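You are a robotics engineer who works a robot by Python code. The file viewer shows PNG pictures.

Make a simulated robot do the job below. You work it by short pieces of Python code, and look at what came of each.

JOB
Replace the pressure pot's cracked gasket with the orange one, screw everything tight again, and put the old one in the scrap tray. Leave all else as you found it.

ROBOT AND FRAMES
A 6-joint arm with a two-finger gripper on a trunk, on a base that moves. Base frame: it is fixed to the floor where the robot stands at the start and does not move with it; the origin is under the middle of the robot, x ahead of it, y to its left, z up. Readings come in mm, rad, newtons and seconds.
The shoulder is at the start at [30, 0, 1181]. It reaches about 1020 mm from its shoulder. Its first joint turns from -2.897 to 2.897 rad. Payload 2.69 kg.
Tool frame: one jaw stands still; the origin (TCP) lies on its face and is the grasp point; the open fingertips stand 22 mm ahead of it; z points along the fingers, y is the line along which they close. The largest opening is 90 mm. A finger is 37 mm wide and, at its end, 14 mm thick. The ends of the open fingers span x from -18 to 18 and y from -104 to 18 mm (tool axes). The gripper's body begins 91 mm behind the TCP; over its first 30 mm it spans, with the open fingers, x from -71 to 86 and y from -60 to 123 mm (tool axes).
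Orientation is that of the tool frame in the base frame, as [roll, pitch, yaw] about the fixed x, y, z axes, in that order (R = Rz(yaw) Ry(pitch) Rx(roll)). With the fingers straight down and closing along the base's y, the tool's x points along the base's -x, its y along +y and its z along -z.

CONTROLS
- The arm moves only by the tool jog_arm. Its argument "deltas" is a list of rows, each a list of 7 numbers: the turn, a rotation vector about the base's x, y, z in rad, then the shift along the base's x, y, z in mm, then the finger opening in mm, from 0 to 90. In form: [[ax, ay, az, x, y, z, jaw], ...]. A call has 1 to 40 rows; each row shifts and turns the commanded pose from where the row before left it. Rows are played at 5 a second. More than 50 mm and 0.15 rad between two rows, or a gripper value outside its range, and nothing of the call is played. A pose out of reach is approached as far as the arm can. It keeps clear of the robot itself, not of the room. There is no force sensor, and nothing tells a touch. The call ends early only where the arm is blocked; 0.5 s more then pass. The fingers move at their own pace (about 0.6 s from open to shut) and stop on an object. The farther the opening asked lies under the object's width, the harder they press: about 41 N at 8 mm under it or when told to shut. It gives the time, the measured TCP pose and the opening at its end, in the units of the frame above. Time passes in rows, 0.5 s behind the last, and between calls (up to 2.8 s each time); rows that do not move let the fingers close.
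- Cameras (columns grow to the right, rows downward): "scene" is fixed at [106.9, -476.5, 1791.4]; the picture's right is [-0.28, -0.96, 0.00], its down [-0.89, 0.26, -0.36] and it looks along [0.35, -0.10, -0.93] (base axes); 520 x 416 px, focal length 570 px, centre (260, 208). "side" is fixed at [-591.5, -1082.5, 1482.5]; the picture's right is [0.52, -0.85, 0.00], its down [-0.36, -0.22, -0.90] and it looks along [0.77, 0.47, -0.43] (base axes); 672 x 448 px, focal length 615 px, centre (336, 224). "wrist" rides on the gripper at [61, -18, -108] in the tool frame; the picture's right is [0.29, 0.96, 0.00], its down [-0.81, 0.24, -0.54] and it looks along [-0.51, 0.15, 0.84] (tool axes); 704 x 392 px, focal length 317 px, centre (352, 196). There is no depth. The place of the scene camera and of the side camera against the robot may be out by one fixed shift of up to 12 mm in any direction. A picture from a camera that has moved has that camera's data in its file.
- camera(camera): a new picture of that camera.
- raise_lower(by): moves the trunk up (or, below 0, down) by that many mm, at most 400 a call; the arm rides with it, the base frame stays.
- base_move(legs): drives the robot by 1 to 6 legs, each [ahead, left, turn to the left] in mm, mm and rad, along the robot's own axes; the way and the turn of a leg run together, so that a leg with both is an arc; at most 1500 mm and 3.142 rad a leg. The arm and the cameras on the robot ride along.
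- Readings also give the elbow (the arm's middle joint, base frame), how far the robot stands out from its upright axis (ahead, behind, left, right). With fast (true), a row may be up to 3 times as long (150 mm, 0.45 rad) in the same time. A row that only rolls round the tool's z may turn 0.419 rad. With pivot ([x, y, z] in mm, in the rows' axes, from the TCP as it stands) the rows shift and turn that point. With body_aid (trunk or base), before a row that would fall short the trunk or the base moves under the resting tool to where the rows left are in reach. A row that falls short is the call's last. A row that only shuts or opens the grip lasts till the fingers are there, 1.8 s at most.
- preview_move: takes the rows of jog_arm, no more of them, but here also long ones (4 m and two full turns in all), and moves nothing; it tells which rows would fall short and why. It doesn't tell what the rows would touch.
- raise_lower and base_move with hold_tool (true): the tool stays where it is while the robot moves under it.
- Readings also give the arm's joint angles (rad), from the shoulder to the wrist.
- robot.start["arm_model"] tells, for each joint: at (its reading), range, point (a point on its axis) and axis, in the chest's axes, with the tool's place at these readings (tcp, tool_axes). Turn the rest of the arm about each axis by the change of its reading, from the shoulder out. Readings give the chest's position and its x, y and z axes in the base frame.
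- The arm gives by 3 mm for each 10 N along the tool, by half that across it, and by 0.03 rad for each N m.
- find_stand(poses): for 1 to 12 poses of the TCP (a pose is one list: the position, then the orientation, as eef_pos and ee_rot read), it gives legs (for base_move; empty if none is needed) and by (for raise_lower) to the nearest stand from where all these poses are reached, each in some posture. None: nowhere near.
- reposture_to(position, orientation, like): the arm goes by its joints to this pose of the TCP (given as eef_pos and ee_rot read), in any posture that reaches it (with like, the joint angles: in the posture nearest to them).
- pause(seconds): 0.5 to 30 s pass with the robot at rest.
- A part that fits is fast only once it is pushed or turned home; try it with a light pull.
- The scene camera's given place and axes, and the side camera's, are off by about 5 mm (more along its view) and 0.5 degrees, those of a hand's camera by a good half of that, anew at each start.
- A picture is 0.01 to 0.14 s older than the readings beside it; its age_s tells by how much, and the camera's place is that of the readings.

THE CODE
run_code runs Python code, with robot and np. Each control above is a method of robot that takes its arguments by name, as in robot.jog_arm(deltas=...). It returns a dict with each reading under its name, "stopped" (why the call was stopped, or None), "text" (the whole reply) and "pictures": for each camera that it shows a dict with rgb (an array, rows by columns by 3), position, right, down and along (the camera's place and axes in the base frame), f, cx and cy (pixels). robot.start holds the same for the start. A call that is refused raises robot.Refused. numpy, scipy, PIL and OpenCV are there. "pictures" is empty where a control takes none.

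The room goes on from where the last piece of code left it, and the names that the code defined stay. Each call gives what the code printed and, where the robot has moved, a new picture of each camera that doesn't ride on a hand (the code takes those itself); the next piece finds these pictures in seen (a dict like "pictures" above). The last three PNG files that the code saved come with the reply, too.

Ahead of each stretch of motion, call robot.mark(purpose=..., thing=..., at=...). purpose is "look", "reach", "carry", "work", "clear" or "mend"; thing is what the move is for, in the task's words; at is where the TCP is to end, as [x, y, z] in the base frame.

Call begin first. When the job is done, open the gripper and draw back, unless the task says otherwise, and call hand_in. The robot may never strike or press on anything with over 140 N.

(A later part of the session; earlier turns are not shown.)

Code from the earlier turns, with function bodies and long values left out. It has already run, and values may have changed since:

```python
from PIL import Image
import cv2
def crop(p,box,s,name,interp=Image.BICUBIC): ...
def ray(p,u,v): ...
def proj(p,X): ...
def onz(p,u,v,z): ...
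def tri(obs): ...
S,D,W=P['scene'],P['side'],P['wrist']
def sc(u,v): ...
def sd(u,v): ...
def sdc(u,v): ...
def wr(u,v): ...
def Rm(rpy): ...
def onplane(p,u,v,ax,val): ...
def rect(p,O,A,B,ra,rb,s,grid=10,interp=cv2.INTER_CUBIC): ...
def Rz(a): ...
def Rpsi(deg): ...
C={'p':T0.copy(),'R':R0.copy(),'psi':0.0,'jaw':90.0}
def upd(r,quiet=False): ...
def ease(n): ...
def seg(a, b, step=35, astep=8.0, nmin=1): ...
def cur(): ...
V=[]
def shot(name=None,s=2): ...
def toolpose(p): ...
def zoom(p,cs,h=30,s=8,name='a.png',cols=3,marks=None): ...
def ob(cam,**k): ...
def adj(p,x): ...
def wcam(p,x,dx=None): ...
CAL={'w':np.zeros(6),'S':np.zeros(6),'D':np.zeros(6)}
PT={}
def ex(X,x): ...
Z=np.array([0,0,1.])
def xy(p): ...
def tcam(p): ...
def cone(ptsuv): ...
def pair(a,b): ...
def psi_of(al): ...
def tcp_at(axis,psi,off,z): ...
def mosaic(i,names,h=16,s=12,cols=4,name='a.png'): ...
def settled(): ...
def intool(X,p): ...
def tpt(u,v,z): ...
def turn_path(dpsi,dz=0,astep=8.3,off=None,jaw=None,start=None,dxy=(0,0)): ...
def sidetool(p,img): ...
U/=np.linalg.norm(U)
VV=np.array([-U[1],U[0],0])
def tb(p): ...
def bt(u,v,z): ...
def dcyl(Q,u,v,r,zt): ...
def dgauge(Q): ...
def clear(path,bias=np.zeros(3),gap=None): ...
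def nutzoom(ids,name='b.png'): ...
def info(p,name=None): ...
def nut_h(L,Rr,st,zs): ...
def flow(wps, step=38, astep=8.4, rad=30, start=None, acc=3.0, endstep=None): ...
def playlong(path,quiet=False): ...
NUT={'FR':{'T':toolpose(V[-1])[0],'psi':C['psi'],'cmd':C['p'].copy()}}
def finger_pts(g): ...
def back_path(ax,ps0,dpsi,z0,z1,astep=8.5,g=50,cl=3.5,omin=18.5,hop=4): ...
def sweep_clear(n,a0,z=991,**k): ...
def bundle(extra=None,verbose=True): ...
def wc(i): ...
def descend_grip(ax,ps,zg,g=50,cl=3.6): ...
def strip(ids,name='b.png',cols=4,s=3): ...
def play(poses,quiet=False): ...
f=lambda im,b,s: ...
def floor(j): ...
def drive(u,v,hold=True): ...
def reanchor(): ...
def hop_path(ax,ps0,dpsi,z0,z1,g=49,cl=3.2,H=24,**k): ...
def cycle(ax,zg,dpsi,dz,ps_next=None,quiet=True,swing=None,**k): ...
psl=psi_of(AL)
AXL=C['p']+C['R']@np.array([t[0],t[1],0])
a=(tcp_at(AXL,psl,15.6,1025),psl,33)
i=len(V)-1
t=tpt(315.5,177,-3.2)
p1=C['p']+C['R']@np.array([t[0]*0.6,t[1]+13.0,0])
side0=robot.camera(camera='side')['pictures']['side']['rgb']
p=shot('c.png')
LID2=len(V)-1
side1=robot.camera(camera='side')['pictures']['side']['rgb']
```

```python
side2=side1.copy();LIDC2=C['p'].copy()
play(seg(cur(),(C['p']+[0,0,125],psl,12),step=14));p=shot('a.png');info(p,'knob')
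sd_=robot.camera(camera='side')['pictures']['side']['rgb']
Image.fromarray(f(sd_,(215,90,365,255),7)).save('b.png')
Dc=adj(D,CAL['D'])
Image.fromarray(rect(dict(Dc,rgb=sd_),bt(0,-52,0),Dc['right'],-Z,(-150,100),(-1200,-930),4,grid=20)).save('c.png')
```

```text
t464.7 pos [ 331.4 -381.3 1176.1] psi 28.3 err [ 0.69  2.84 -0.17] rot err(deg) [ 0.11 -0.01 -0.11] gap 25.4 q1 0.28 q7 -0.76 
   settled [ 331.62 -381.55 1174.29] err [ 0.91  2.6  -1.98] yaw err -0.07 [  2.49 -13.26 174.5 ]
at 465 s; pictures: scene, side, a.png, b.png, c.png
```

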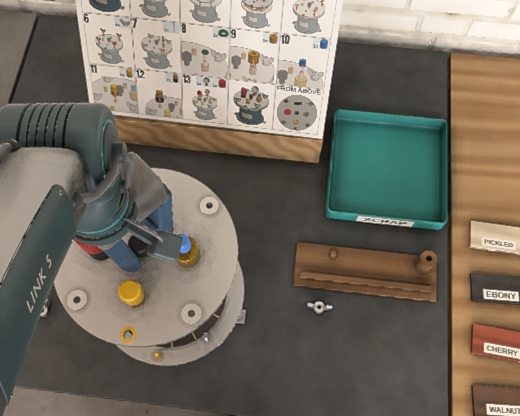

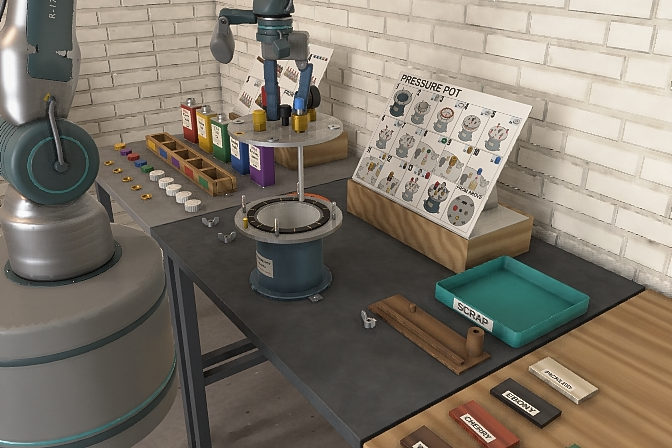

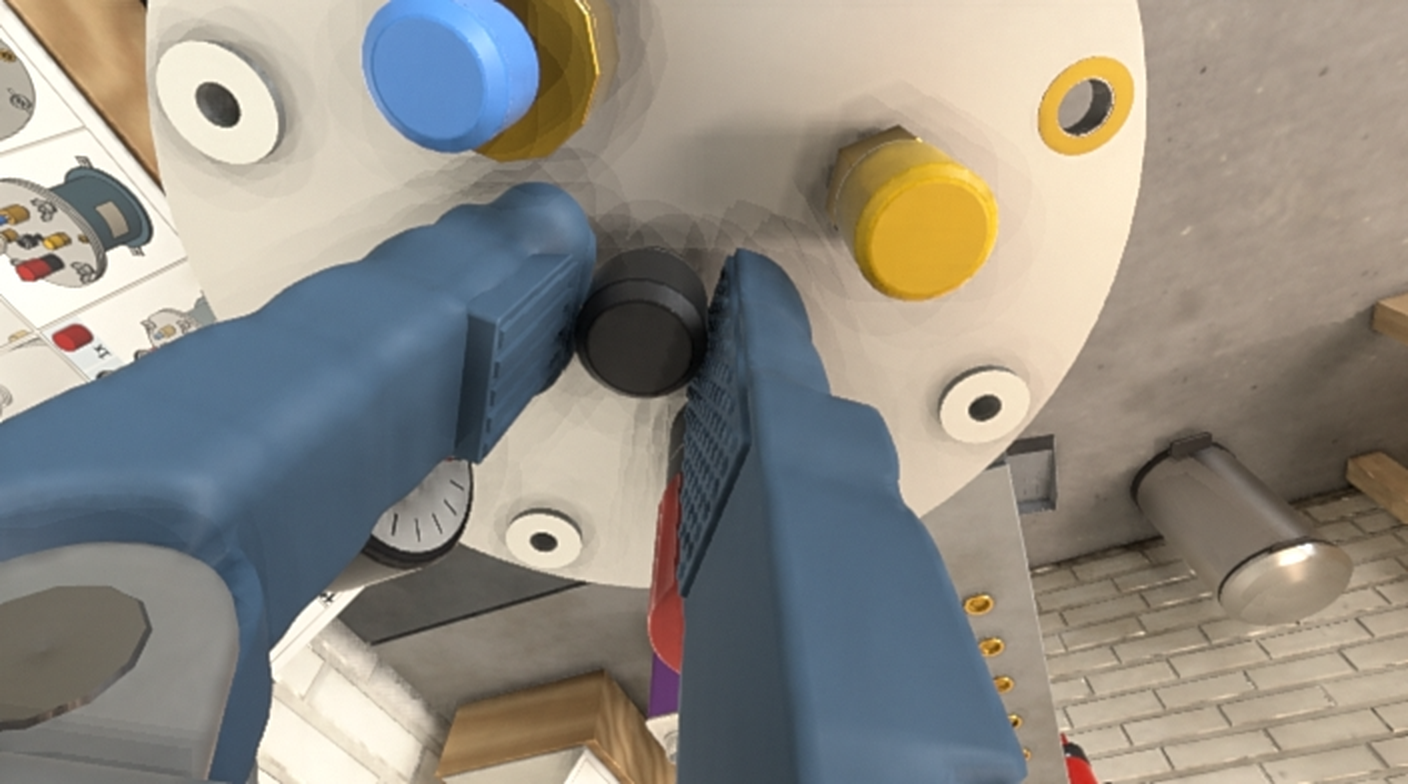

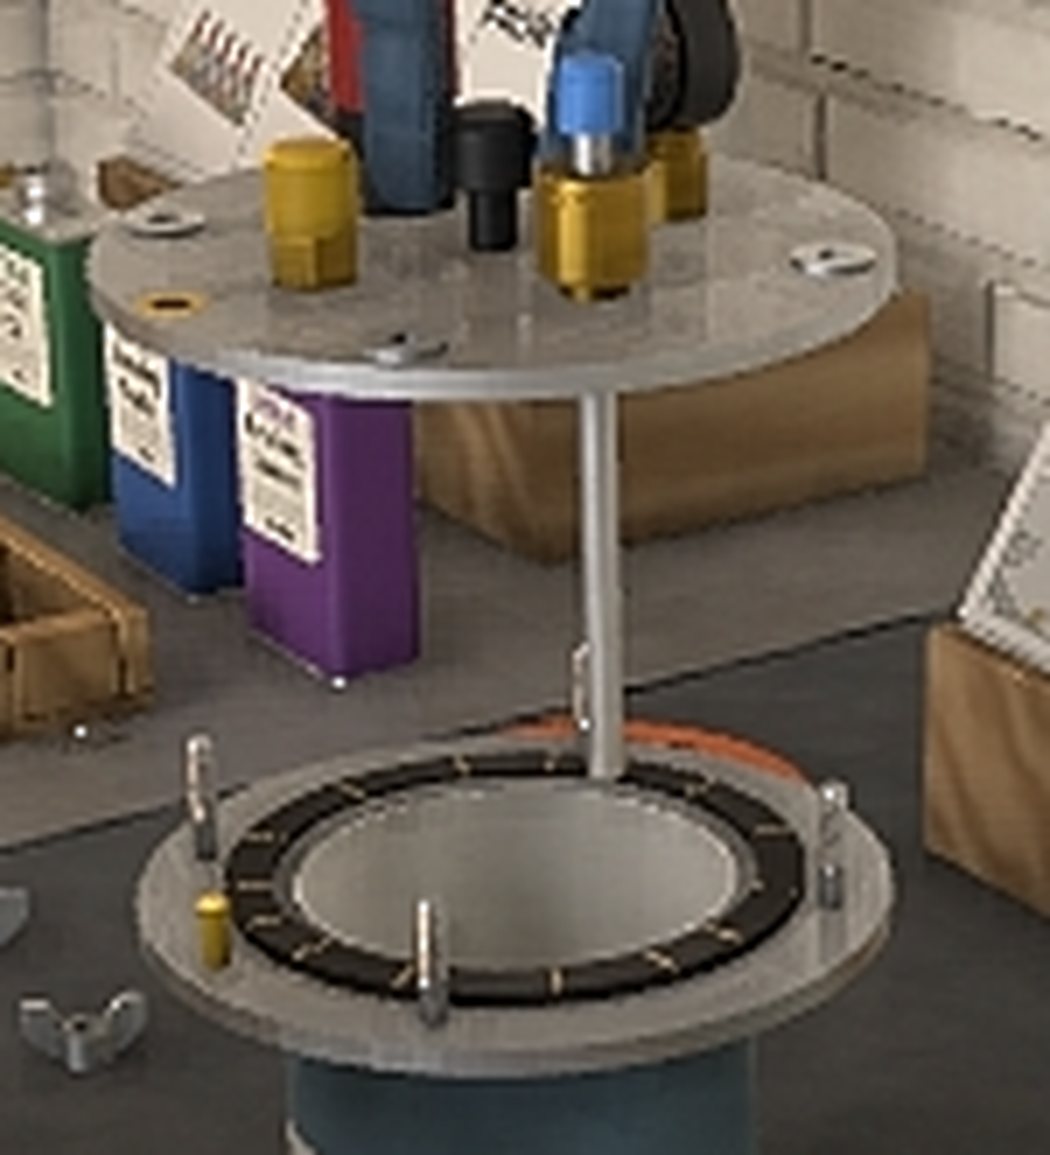

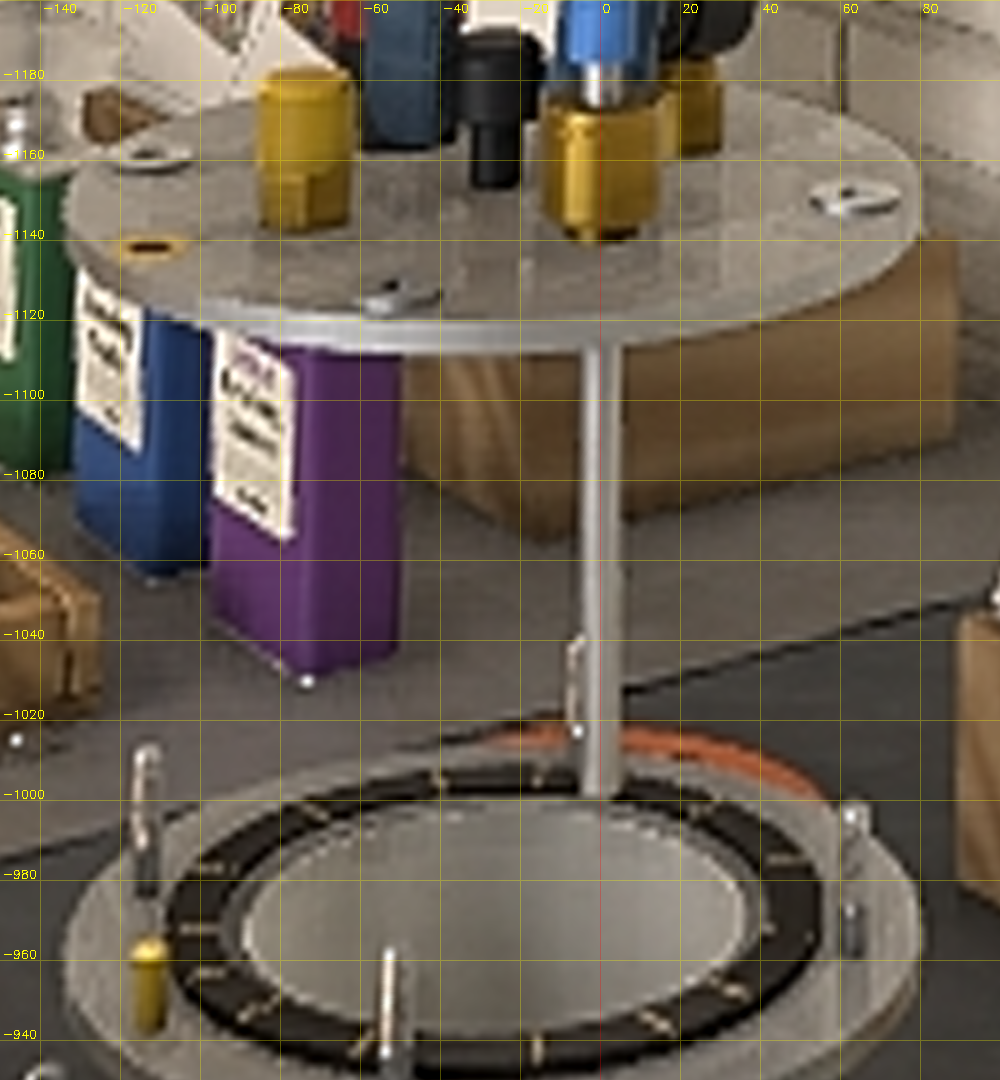

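```python
j=NUT['BL']['view']
Image.fromarray(np.vstack([rect(wc(j),bt(0,0,797.5),-VV,-U,(100,460),(120,200),4,grid=10),rect(wc(2),bt(0,0,797.5),-VV,-U,(100,460),(120,200),4,grid=10),rect(dict(Dc,rgb=sd_),bt(0,0,797.5),-VV,-U,(100,460),(120,200),4,grid=10)])).save('a.png')
print(tb(onz(wc(LID2+1),228,36,1176+28)),tb(onz(wc(LID2+1),321,174,1178.5)))
```

```text
[  -2.47  -49.7  1204.  ] [   1.09    1.44 1178.5 ]
at 465 s; pictures: a.png
```

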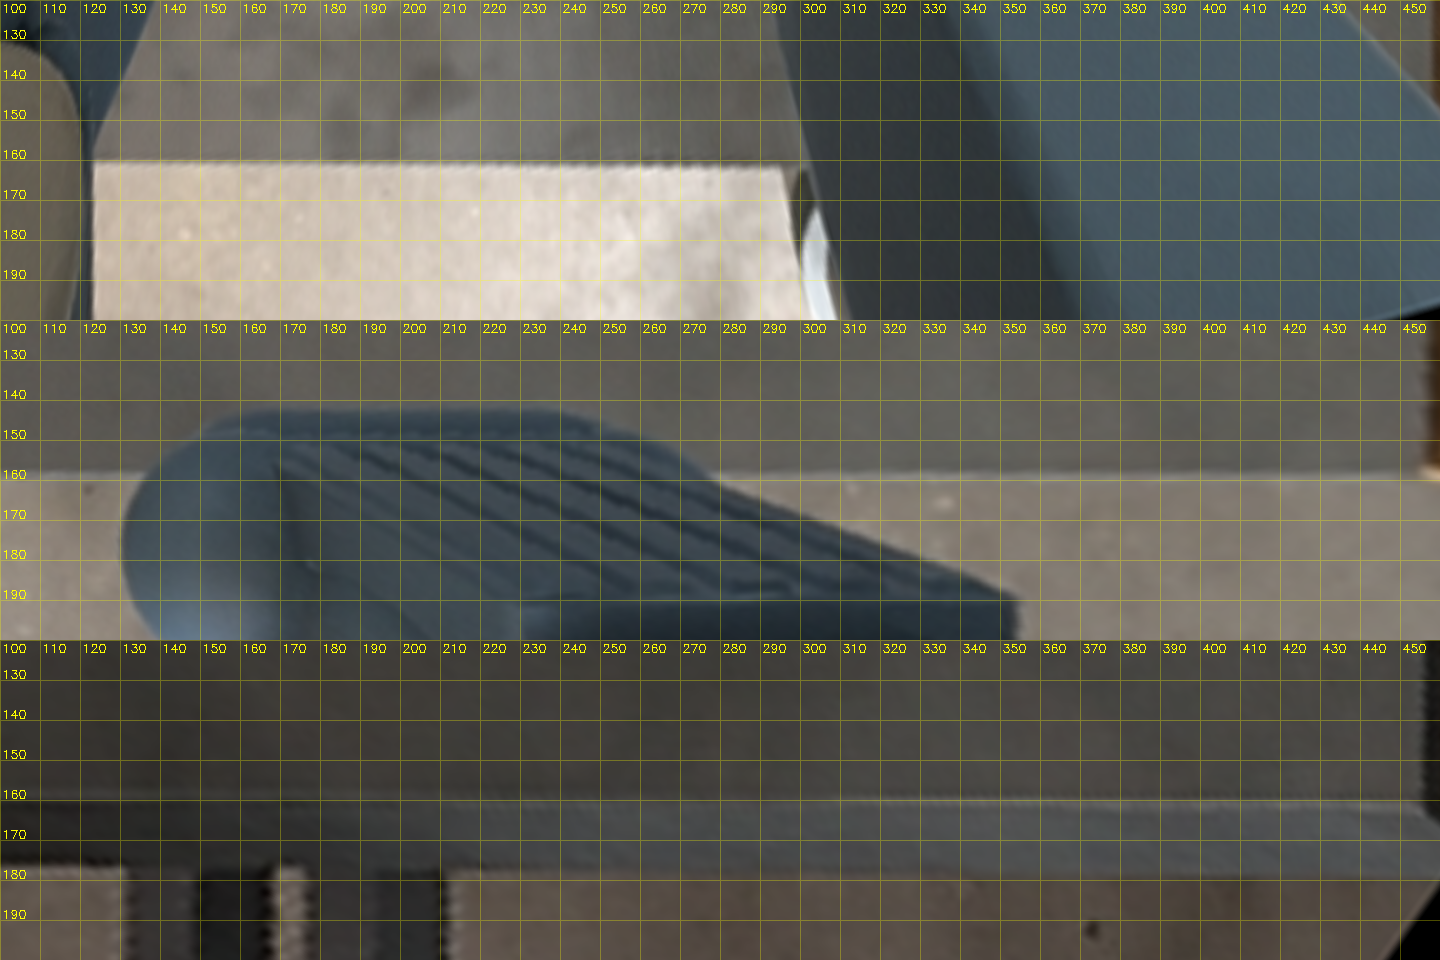

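```python
BL_=np.array([0.5,2.4,-1.2])
LP=(-119,-320);ps2=psl-90
def lidp(u,v,z,ps): return (tcp_at(bt(u,v,0),ps,13,z)-BL_,ps,12)
path=flow([lidp(-15,-110,1182,psl-25),lidp(-128,-320,1150,ps2),lidp(-128,-320,900,ps2),lidp(-121,-320,856,ps2)],step=24,astep=6,rad=[60,70,20],acc=5,endstep=6)
print(len(path))
for q in path[::3]: print(tb(q[0]+Rpsi(q[1])@[0,-13,0]),round(q[1]))
play(path);p=shot('a.png');info(p)
sd_=robot.camera(camera='side')['pictures']['side']['rgb']
Image.fromarray(f(sd_,(190,250,420,448),6)).save('b.png')
```

```text
31
[   0.88   -5.84 1176.57] 27
[  -5.32  -50.07 1179.31] 17
[ -22.77 -121.42 1179.82] 0
[ -51.66 -183.04 1172.71] -18
[ -83.01 -241.04 1163.89] -36
[-113.87 -297.45 1146.17] -54
[-127.48 -322.31 1083.58] -62
[-127.53 -322.41 1011.95] -62
[-127.53 -322.41  940.31] -62
[-124.29 -322.41  880.78] -62
[-120.53 -322.41  857.2 ] -62
t471.2 pos [ 112.1 -637.3  856.6] psi -61.7 err [ 0.59  1.54 -0.57] rot err(deg) [-0.27 -0.11 -0.06] gap 25.4 q1 1.09 q7 -0.01 
   settled [ 111.44 -636.66  856.37] err [-0.07  2.18 -0.79] yaw err 0.05
at 471 s; pictures: scene, side, a.png, b.png
```

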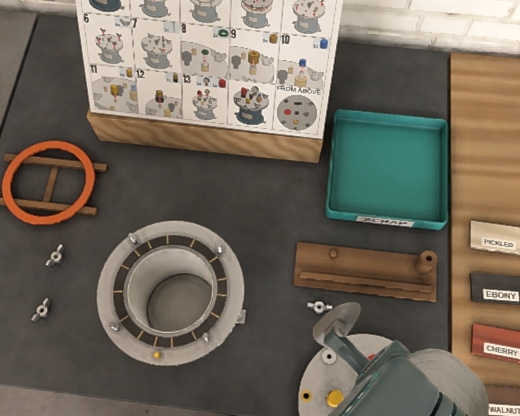

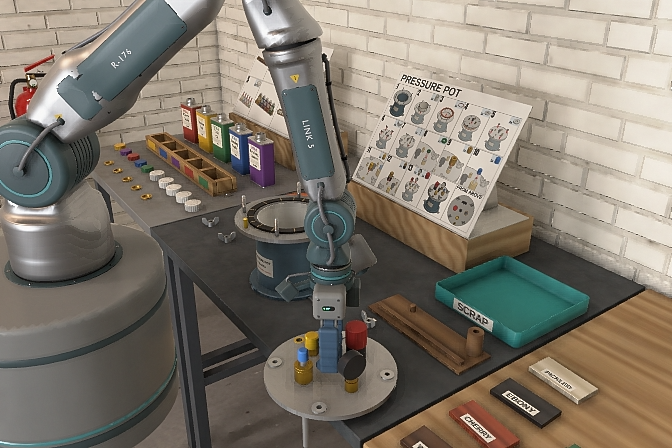

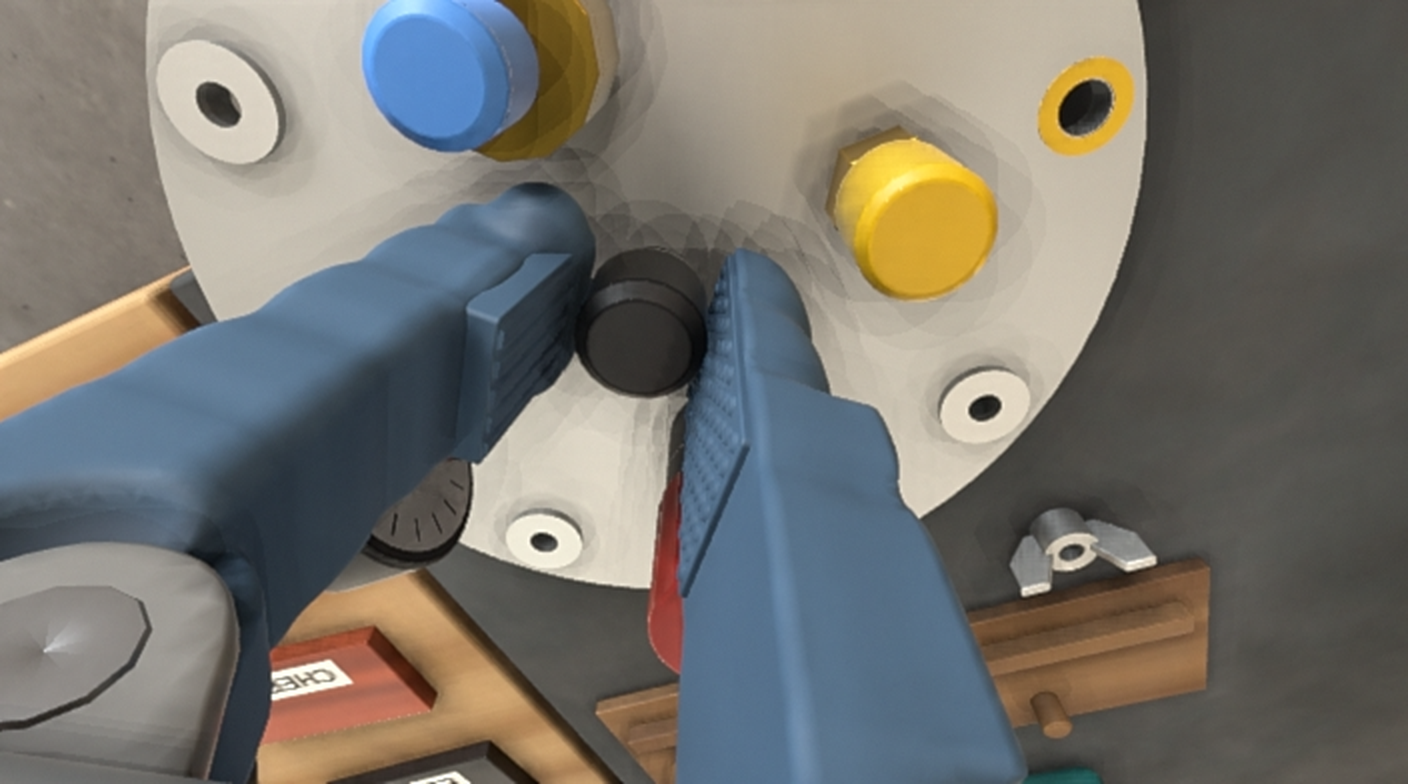

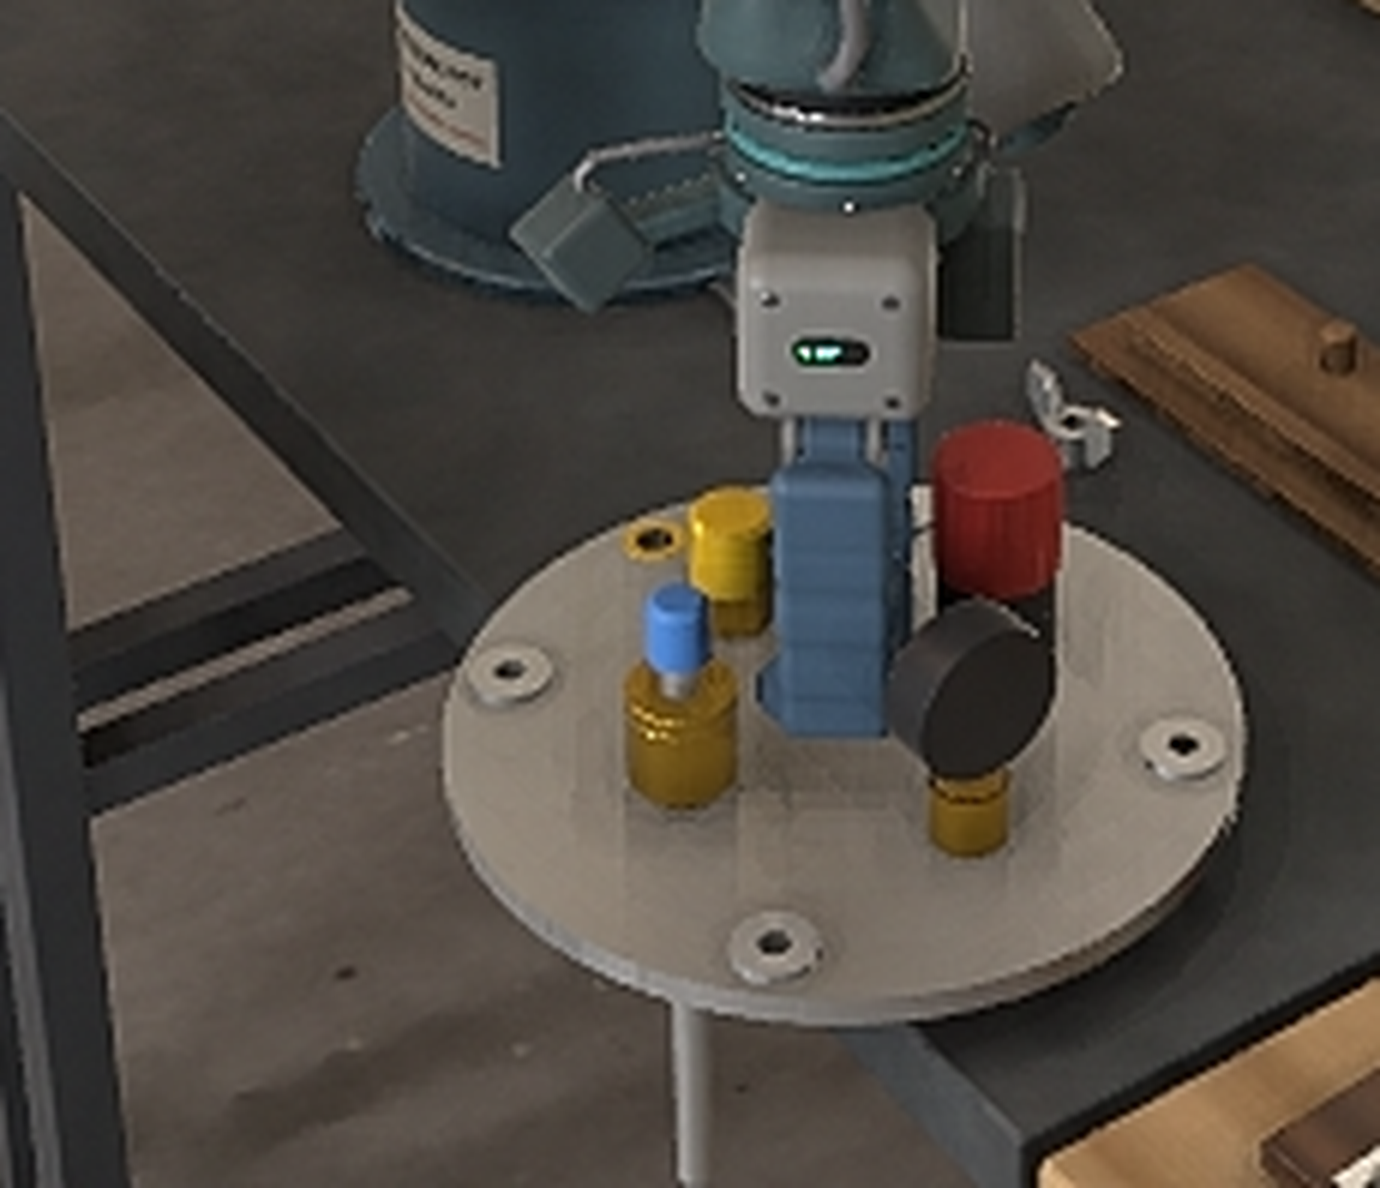

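```python
play(seg(cur(),lidp(-119,-320,838.5,ps2),step=3));p=shot('a.png');info(p)
sd2=robot.camera(camera='side')['pictures']['side']['rgb']
Image.fromarray(f(sd2,(250,310,420,448),7)).save('b.png')
```

```text
t472.9 pos [ 113.  -636.9  843. ] psi -61.7 err [-0.31  2.64  3.33] rot err(deg) [-0.38  0.35 -0.06] gap 25.4 q1 1.08 q7 0.04 
   settled [ 114.11 -635.58  840.78] err [0.8  3.96 1.11] yaw err 0.09
at 473 s; pictures: scene, side, a.png, b.png
```

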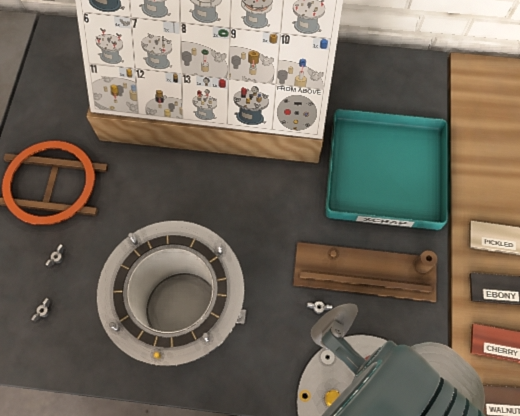

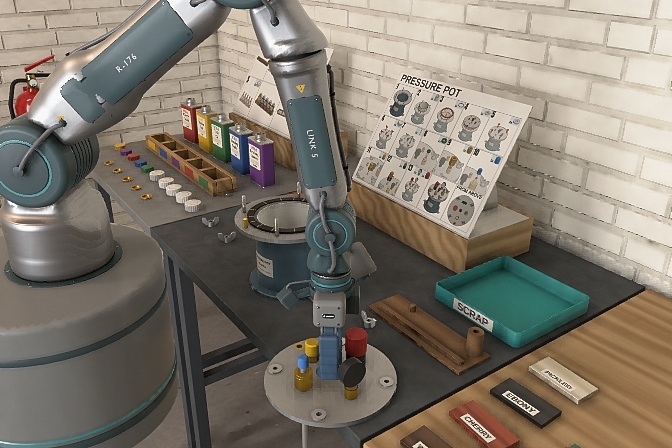

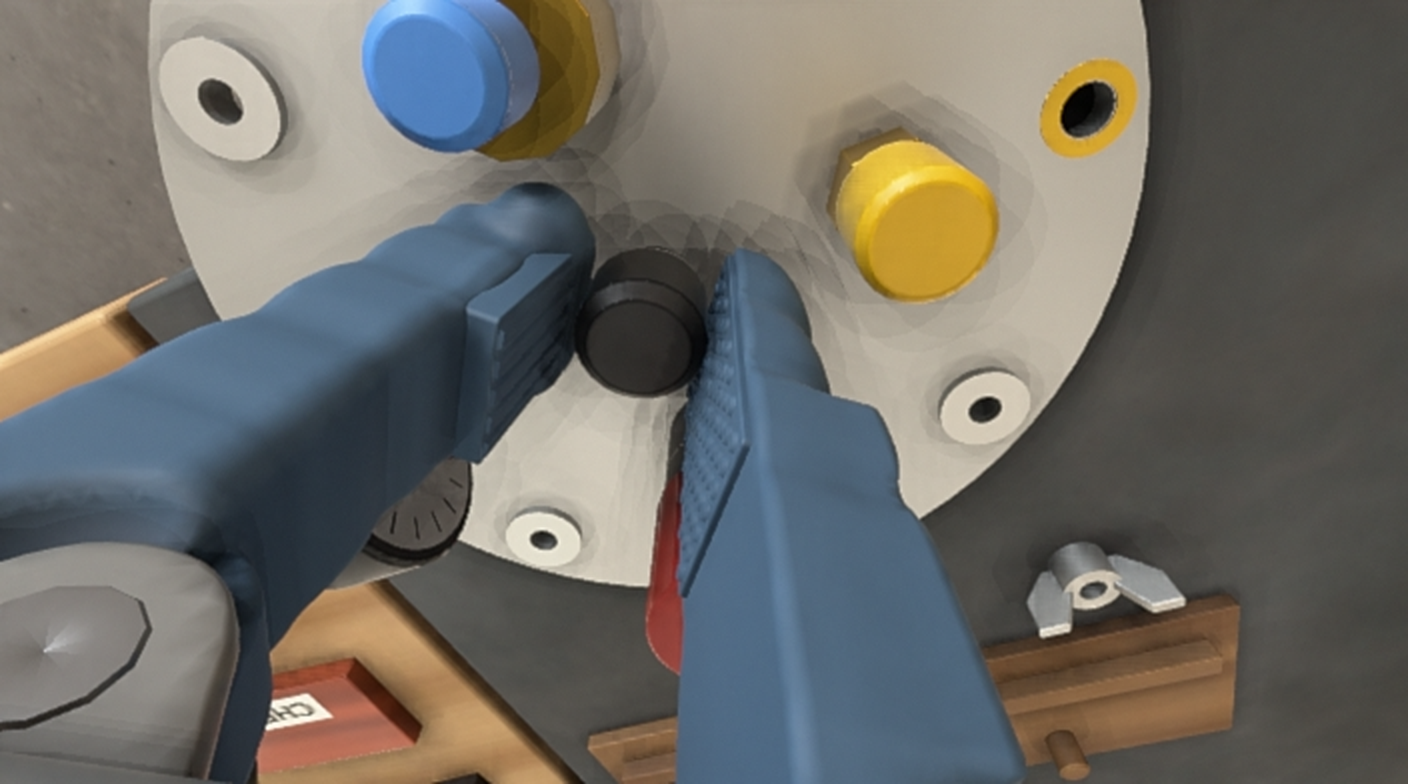

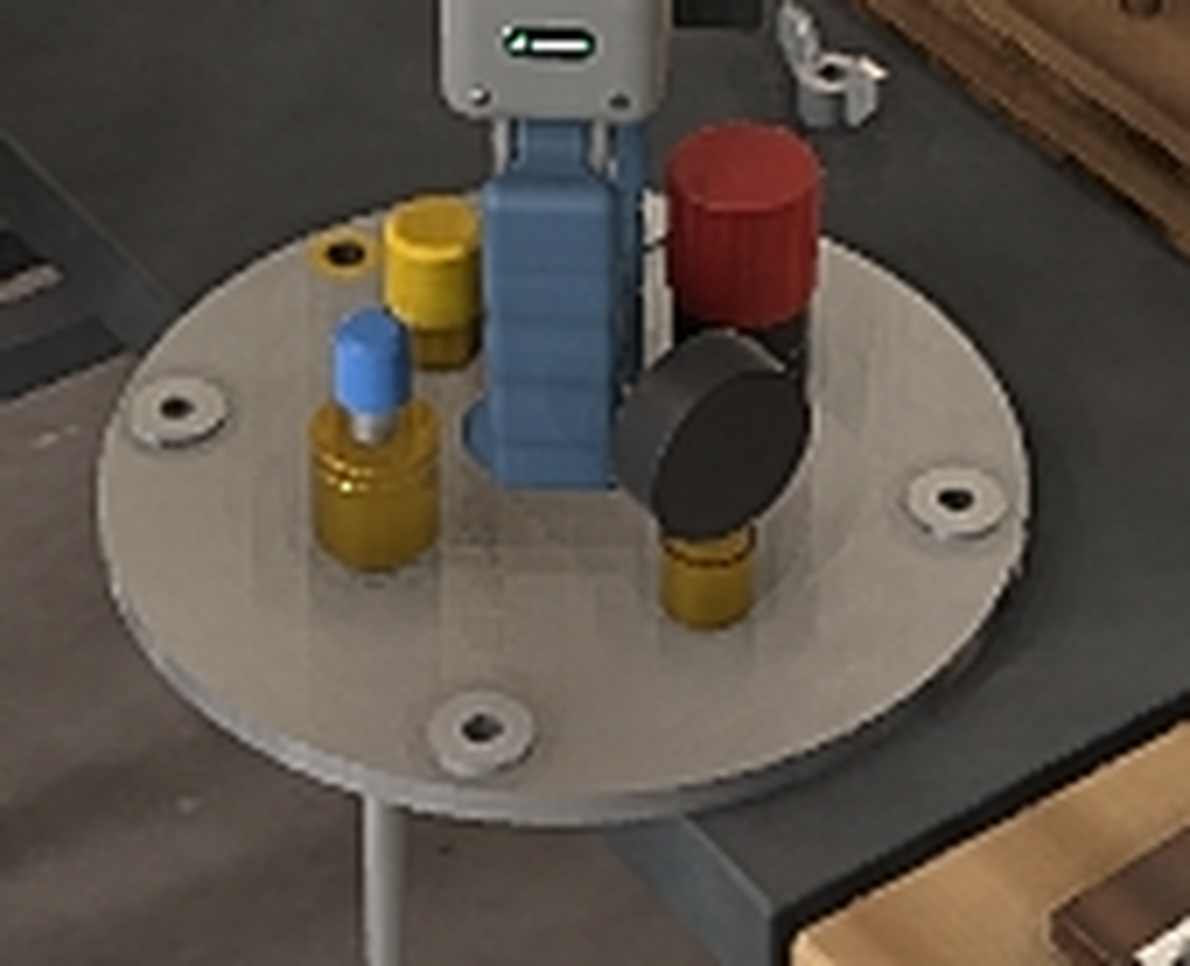

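```python
LIDP={'cmd':C['p'].copy(),'psi':C['psi'],'T':toolpose(V[-1])[0]}
robot.mark(purpose='clear',thing='pressure pot lid',at=list(map(float,C['p']+[0,0,70])))
y=C['R'][:,1];p0=C['p']+[0,0,1.5]
play([(p0,ps2,28),(p0+y*2.5,ps2,33),(p0+y*2.5,ps2,33)]);p=shot('a.png');info(p)
sd3=robot.camera(camera='side')['pictures']['side']['rgb']
Image.fromarray(np.hstack([f(sd2,(250,310,420,448),5),f(sd3,(250,310,420,448),5)])).save('b.png')
Sc=adj(S,CAL['S'])
acc=np.mean([robot.camera(camera='scene')['pictures']['scene']['rgb'].astype(float) for k in range(4)],0).astype(np.uint8)
Image.fromarray(np.hstack([rect(dict(Sc,rgb=acc),bt(0,0,952),-VV,-U,(-120,120),(-120,120),3.5,grid=20),rect(dict(Dc,rgb=side2*0+0 if False else sd3),bt(0,0,952),-VV,-U,(-120,120),(-120,120),3.5,grid=20)])).save('c.png')
```

```text
t473.9 pos [ 116.9 -637.2  840.7] psi -61.7 err [ 1.39  1.14 -0.47] rot err(deg) [-0.38  0.35 -0.06] gap 33.2 q1 1.07 q7 0.05 
   settled [ 115.5  -636.42  839.31] err [-0.01  1.92 -1.86] yaw err 0.08
at 474 s; pictures: scene, side, a.png, b.png, c.png
```

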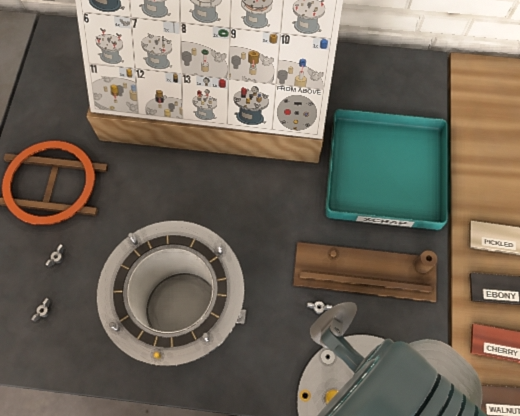

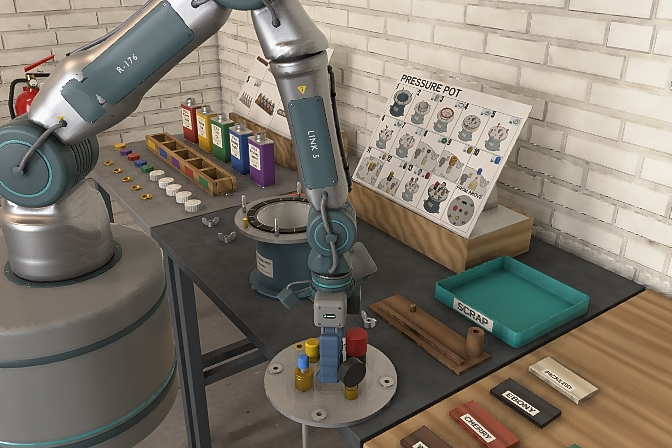

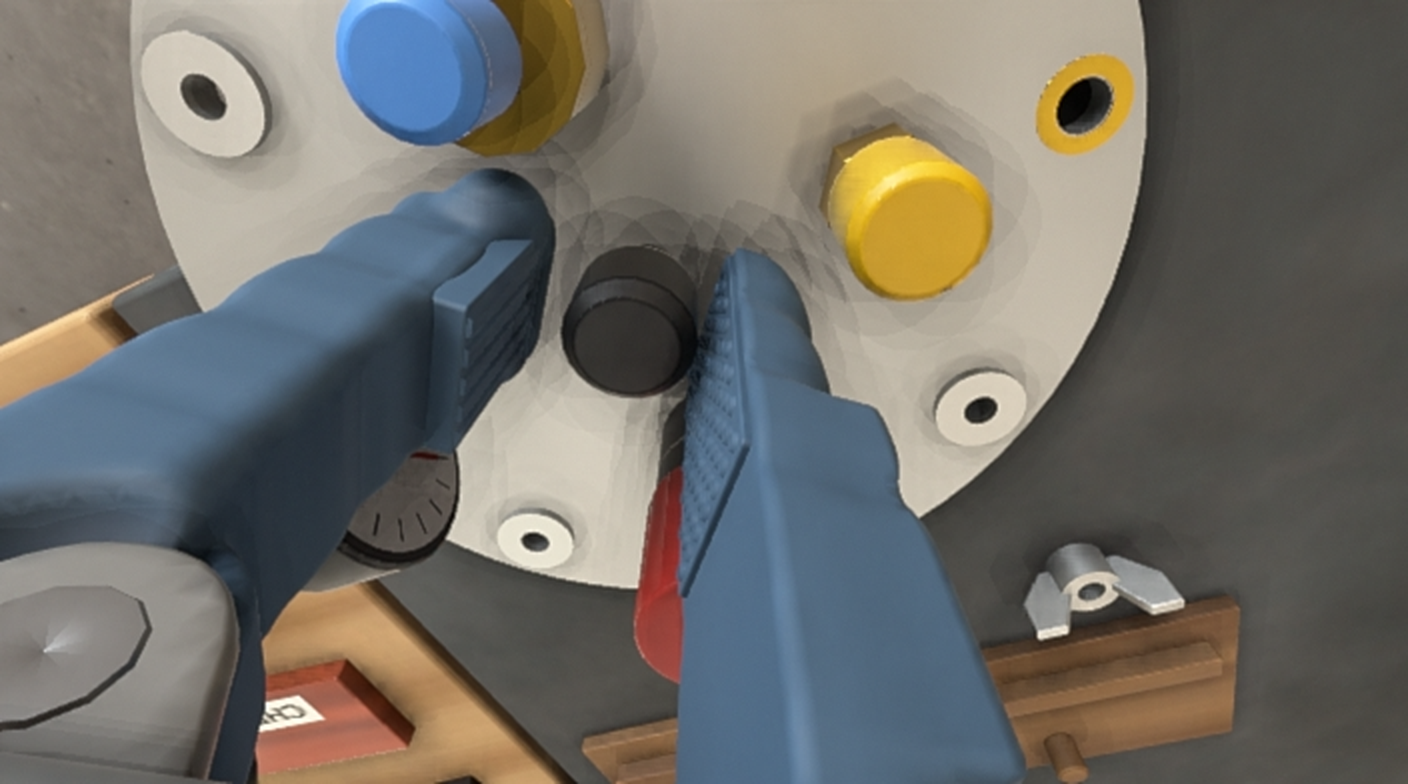

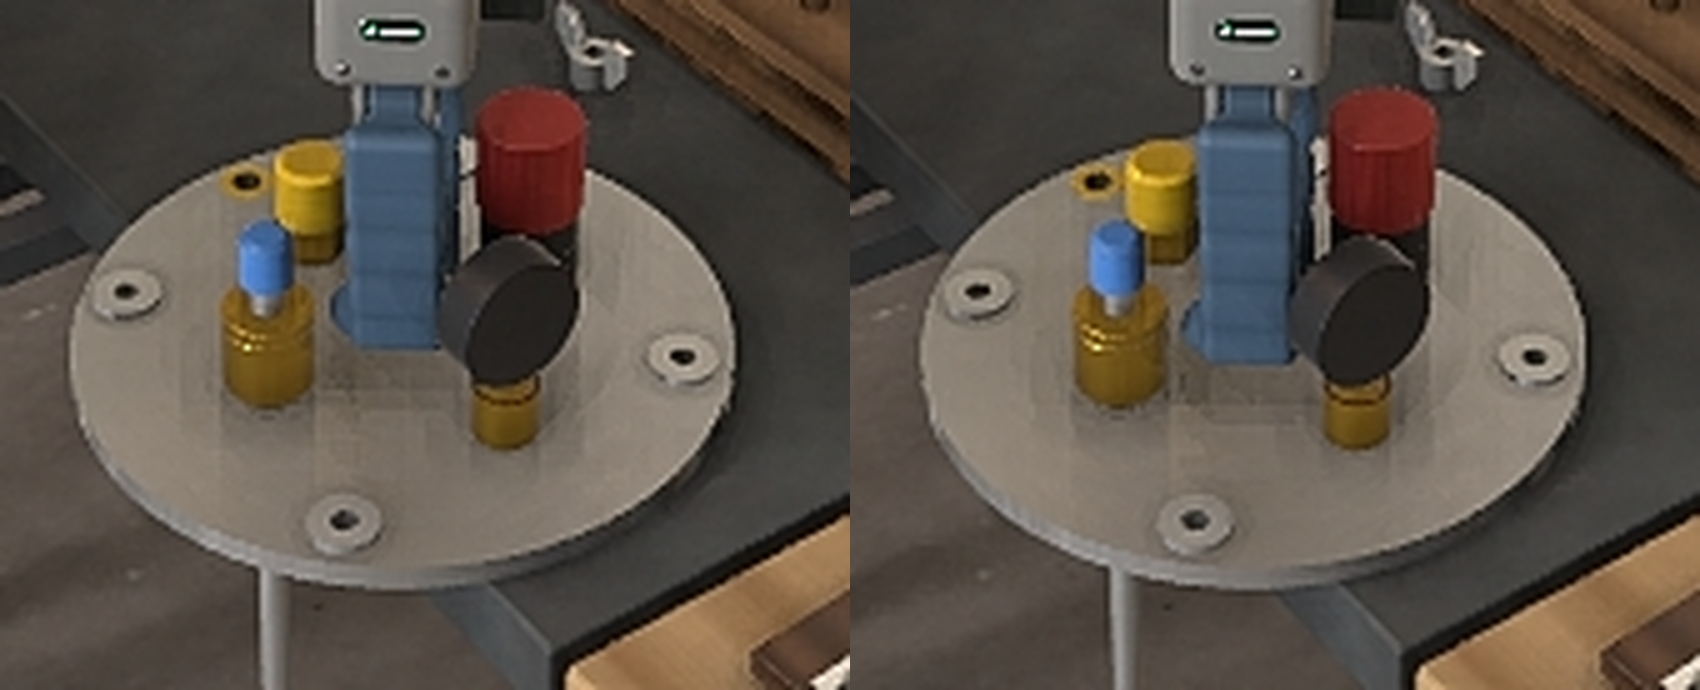

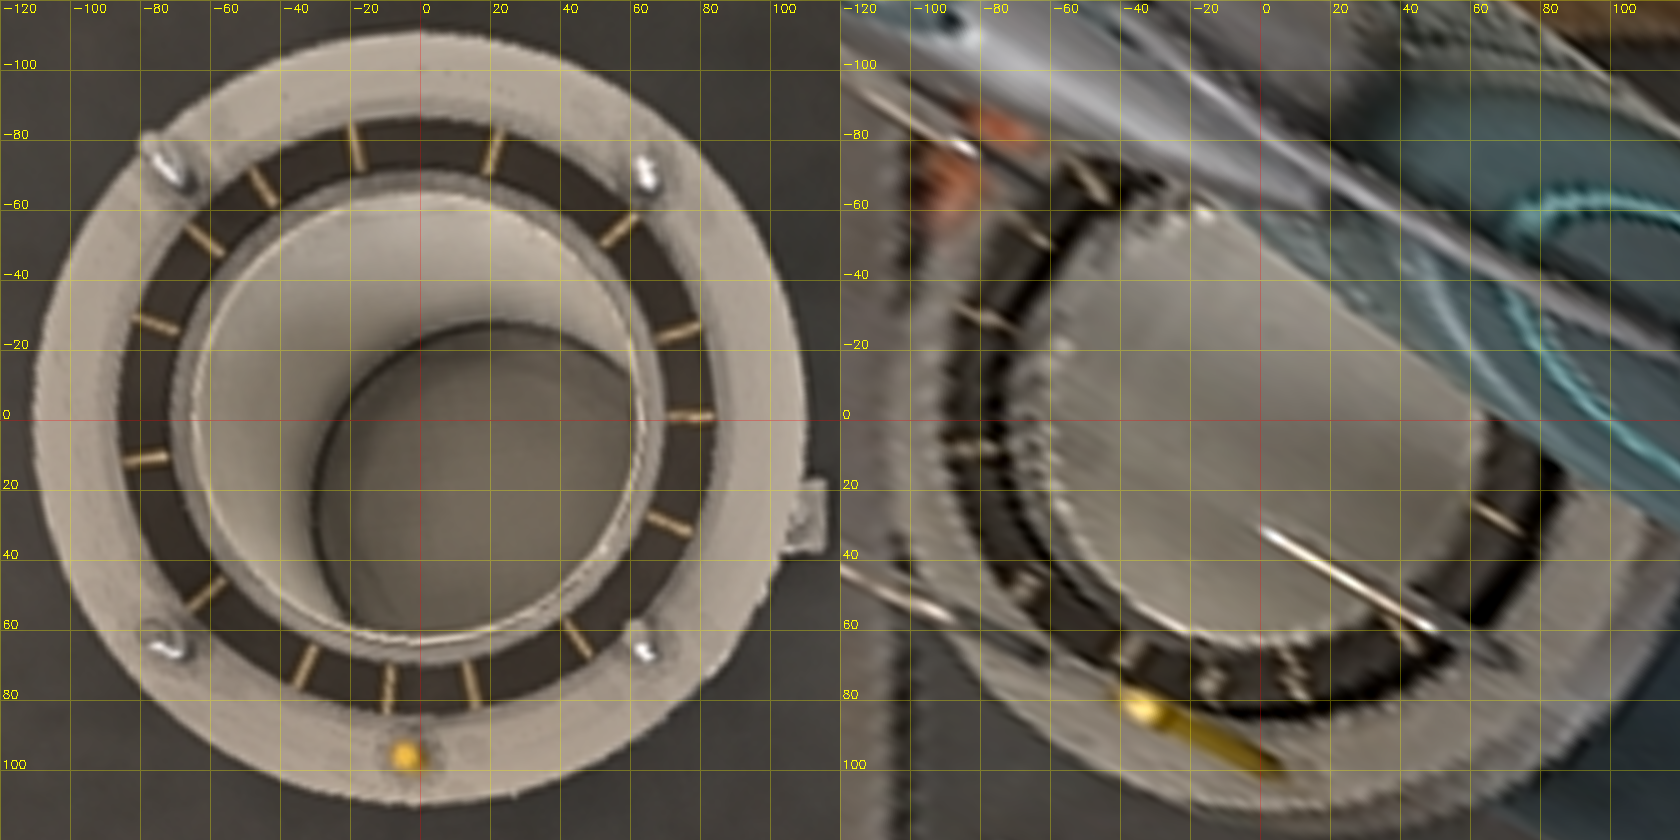

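```python
LIDP['open']=C['p'].copy();LIDP['view']=len(V)-1
def orange_mask(rgb):
    h=cv2.cvtColor(rgb,cv2.COLOR_RGB2HSV);return ((h[...,0]>=5)&(h[...,0]<=13)&(h[...,1]>150)&(h[...,2]>110))
print([(j,int(orange_mask(V[j]['rgb']).sum())) for j in range(len(V)) if orange_mask(V[j]['rgb']).sum()>2500])
j=NUT['BR']['view']
ims=[rect(wc(k),bt(210,295,818),-VV,-U,(-110,110),(-110,110),3.7,grid=10) for k in(j,j+1,43,85)]
Image.fromarray(np.vstack([np.hstack(ims[:2]),np.hstack(ims[2:])])).save('a.png')
Image.fromarray(np.hstack([rect(dict(Dc,rgb=im),bt(-0.5*85,-0.866*85,0),Dc['right'],-Z,(-40,40),(-990,-910),10,grid=5) for im in(D['rgb'],sd_ if False else V and side_up if False else D['rgb'])])).save('b.png') if False else None
acc_side=np.mean([robot.camera(camera='side')['pictures']['side']['rgb'].astype(float) for k in range(4)],0).astype(np.uint8)
Image.fromarray(np.hstack([rect(dict(Dc,rgb=im),bt(-0.82*r,-0.57*r,0),np.array(0.57*U-0.82*VV),-Z,(-40,40),(-990,-910),10,grid=5) for im,r in((D['rgb'],111),(acc_side,85))])).save('b.png')
```

```text
[(43, 3796), (44, 3756), (45, 2929), (56, 7674), (57, 7647), (58, 7332), (59, 3489), (60, 3860), (85, 2560)]
at 474 s; pictures: a.png, b.png
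```

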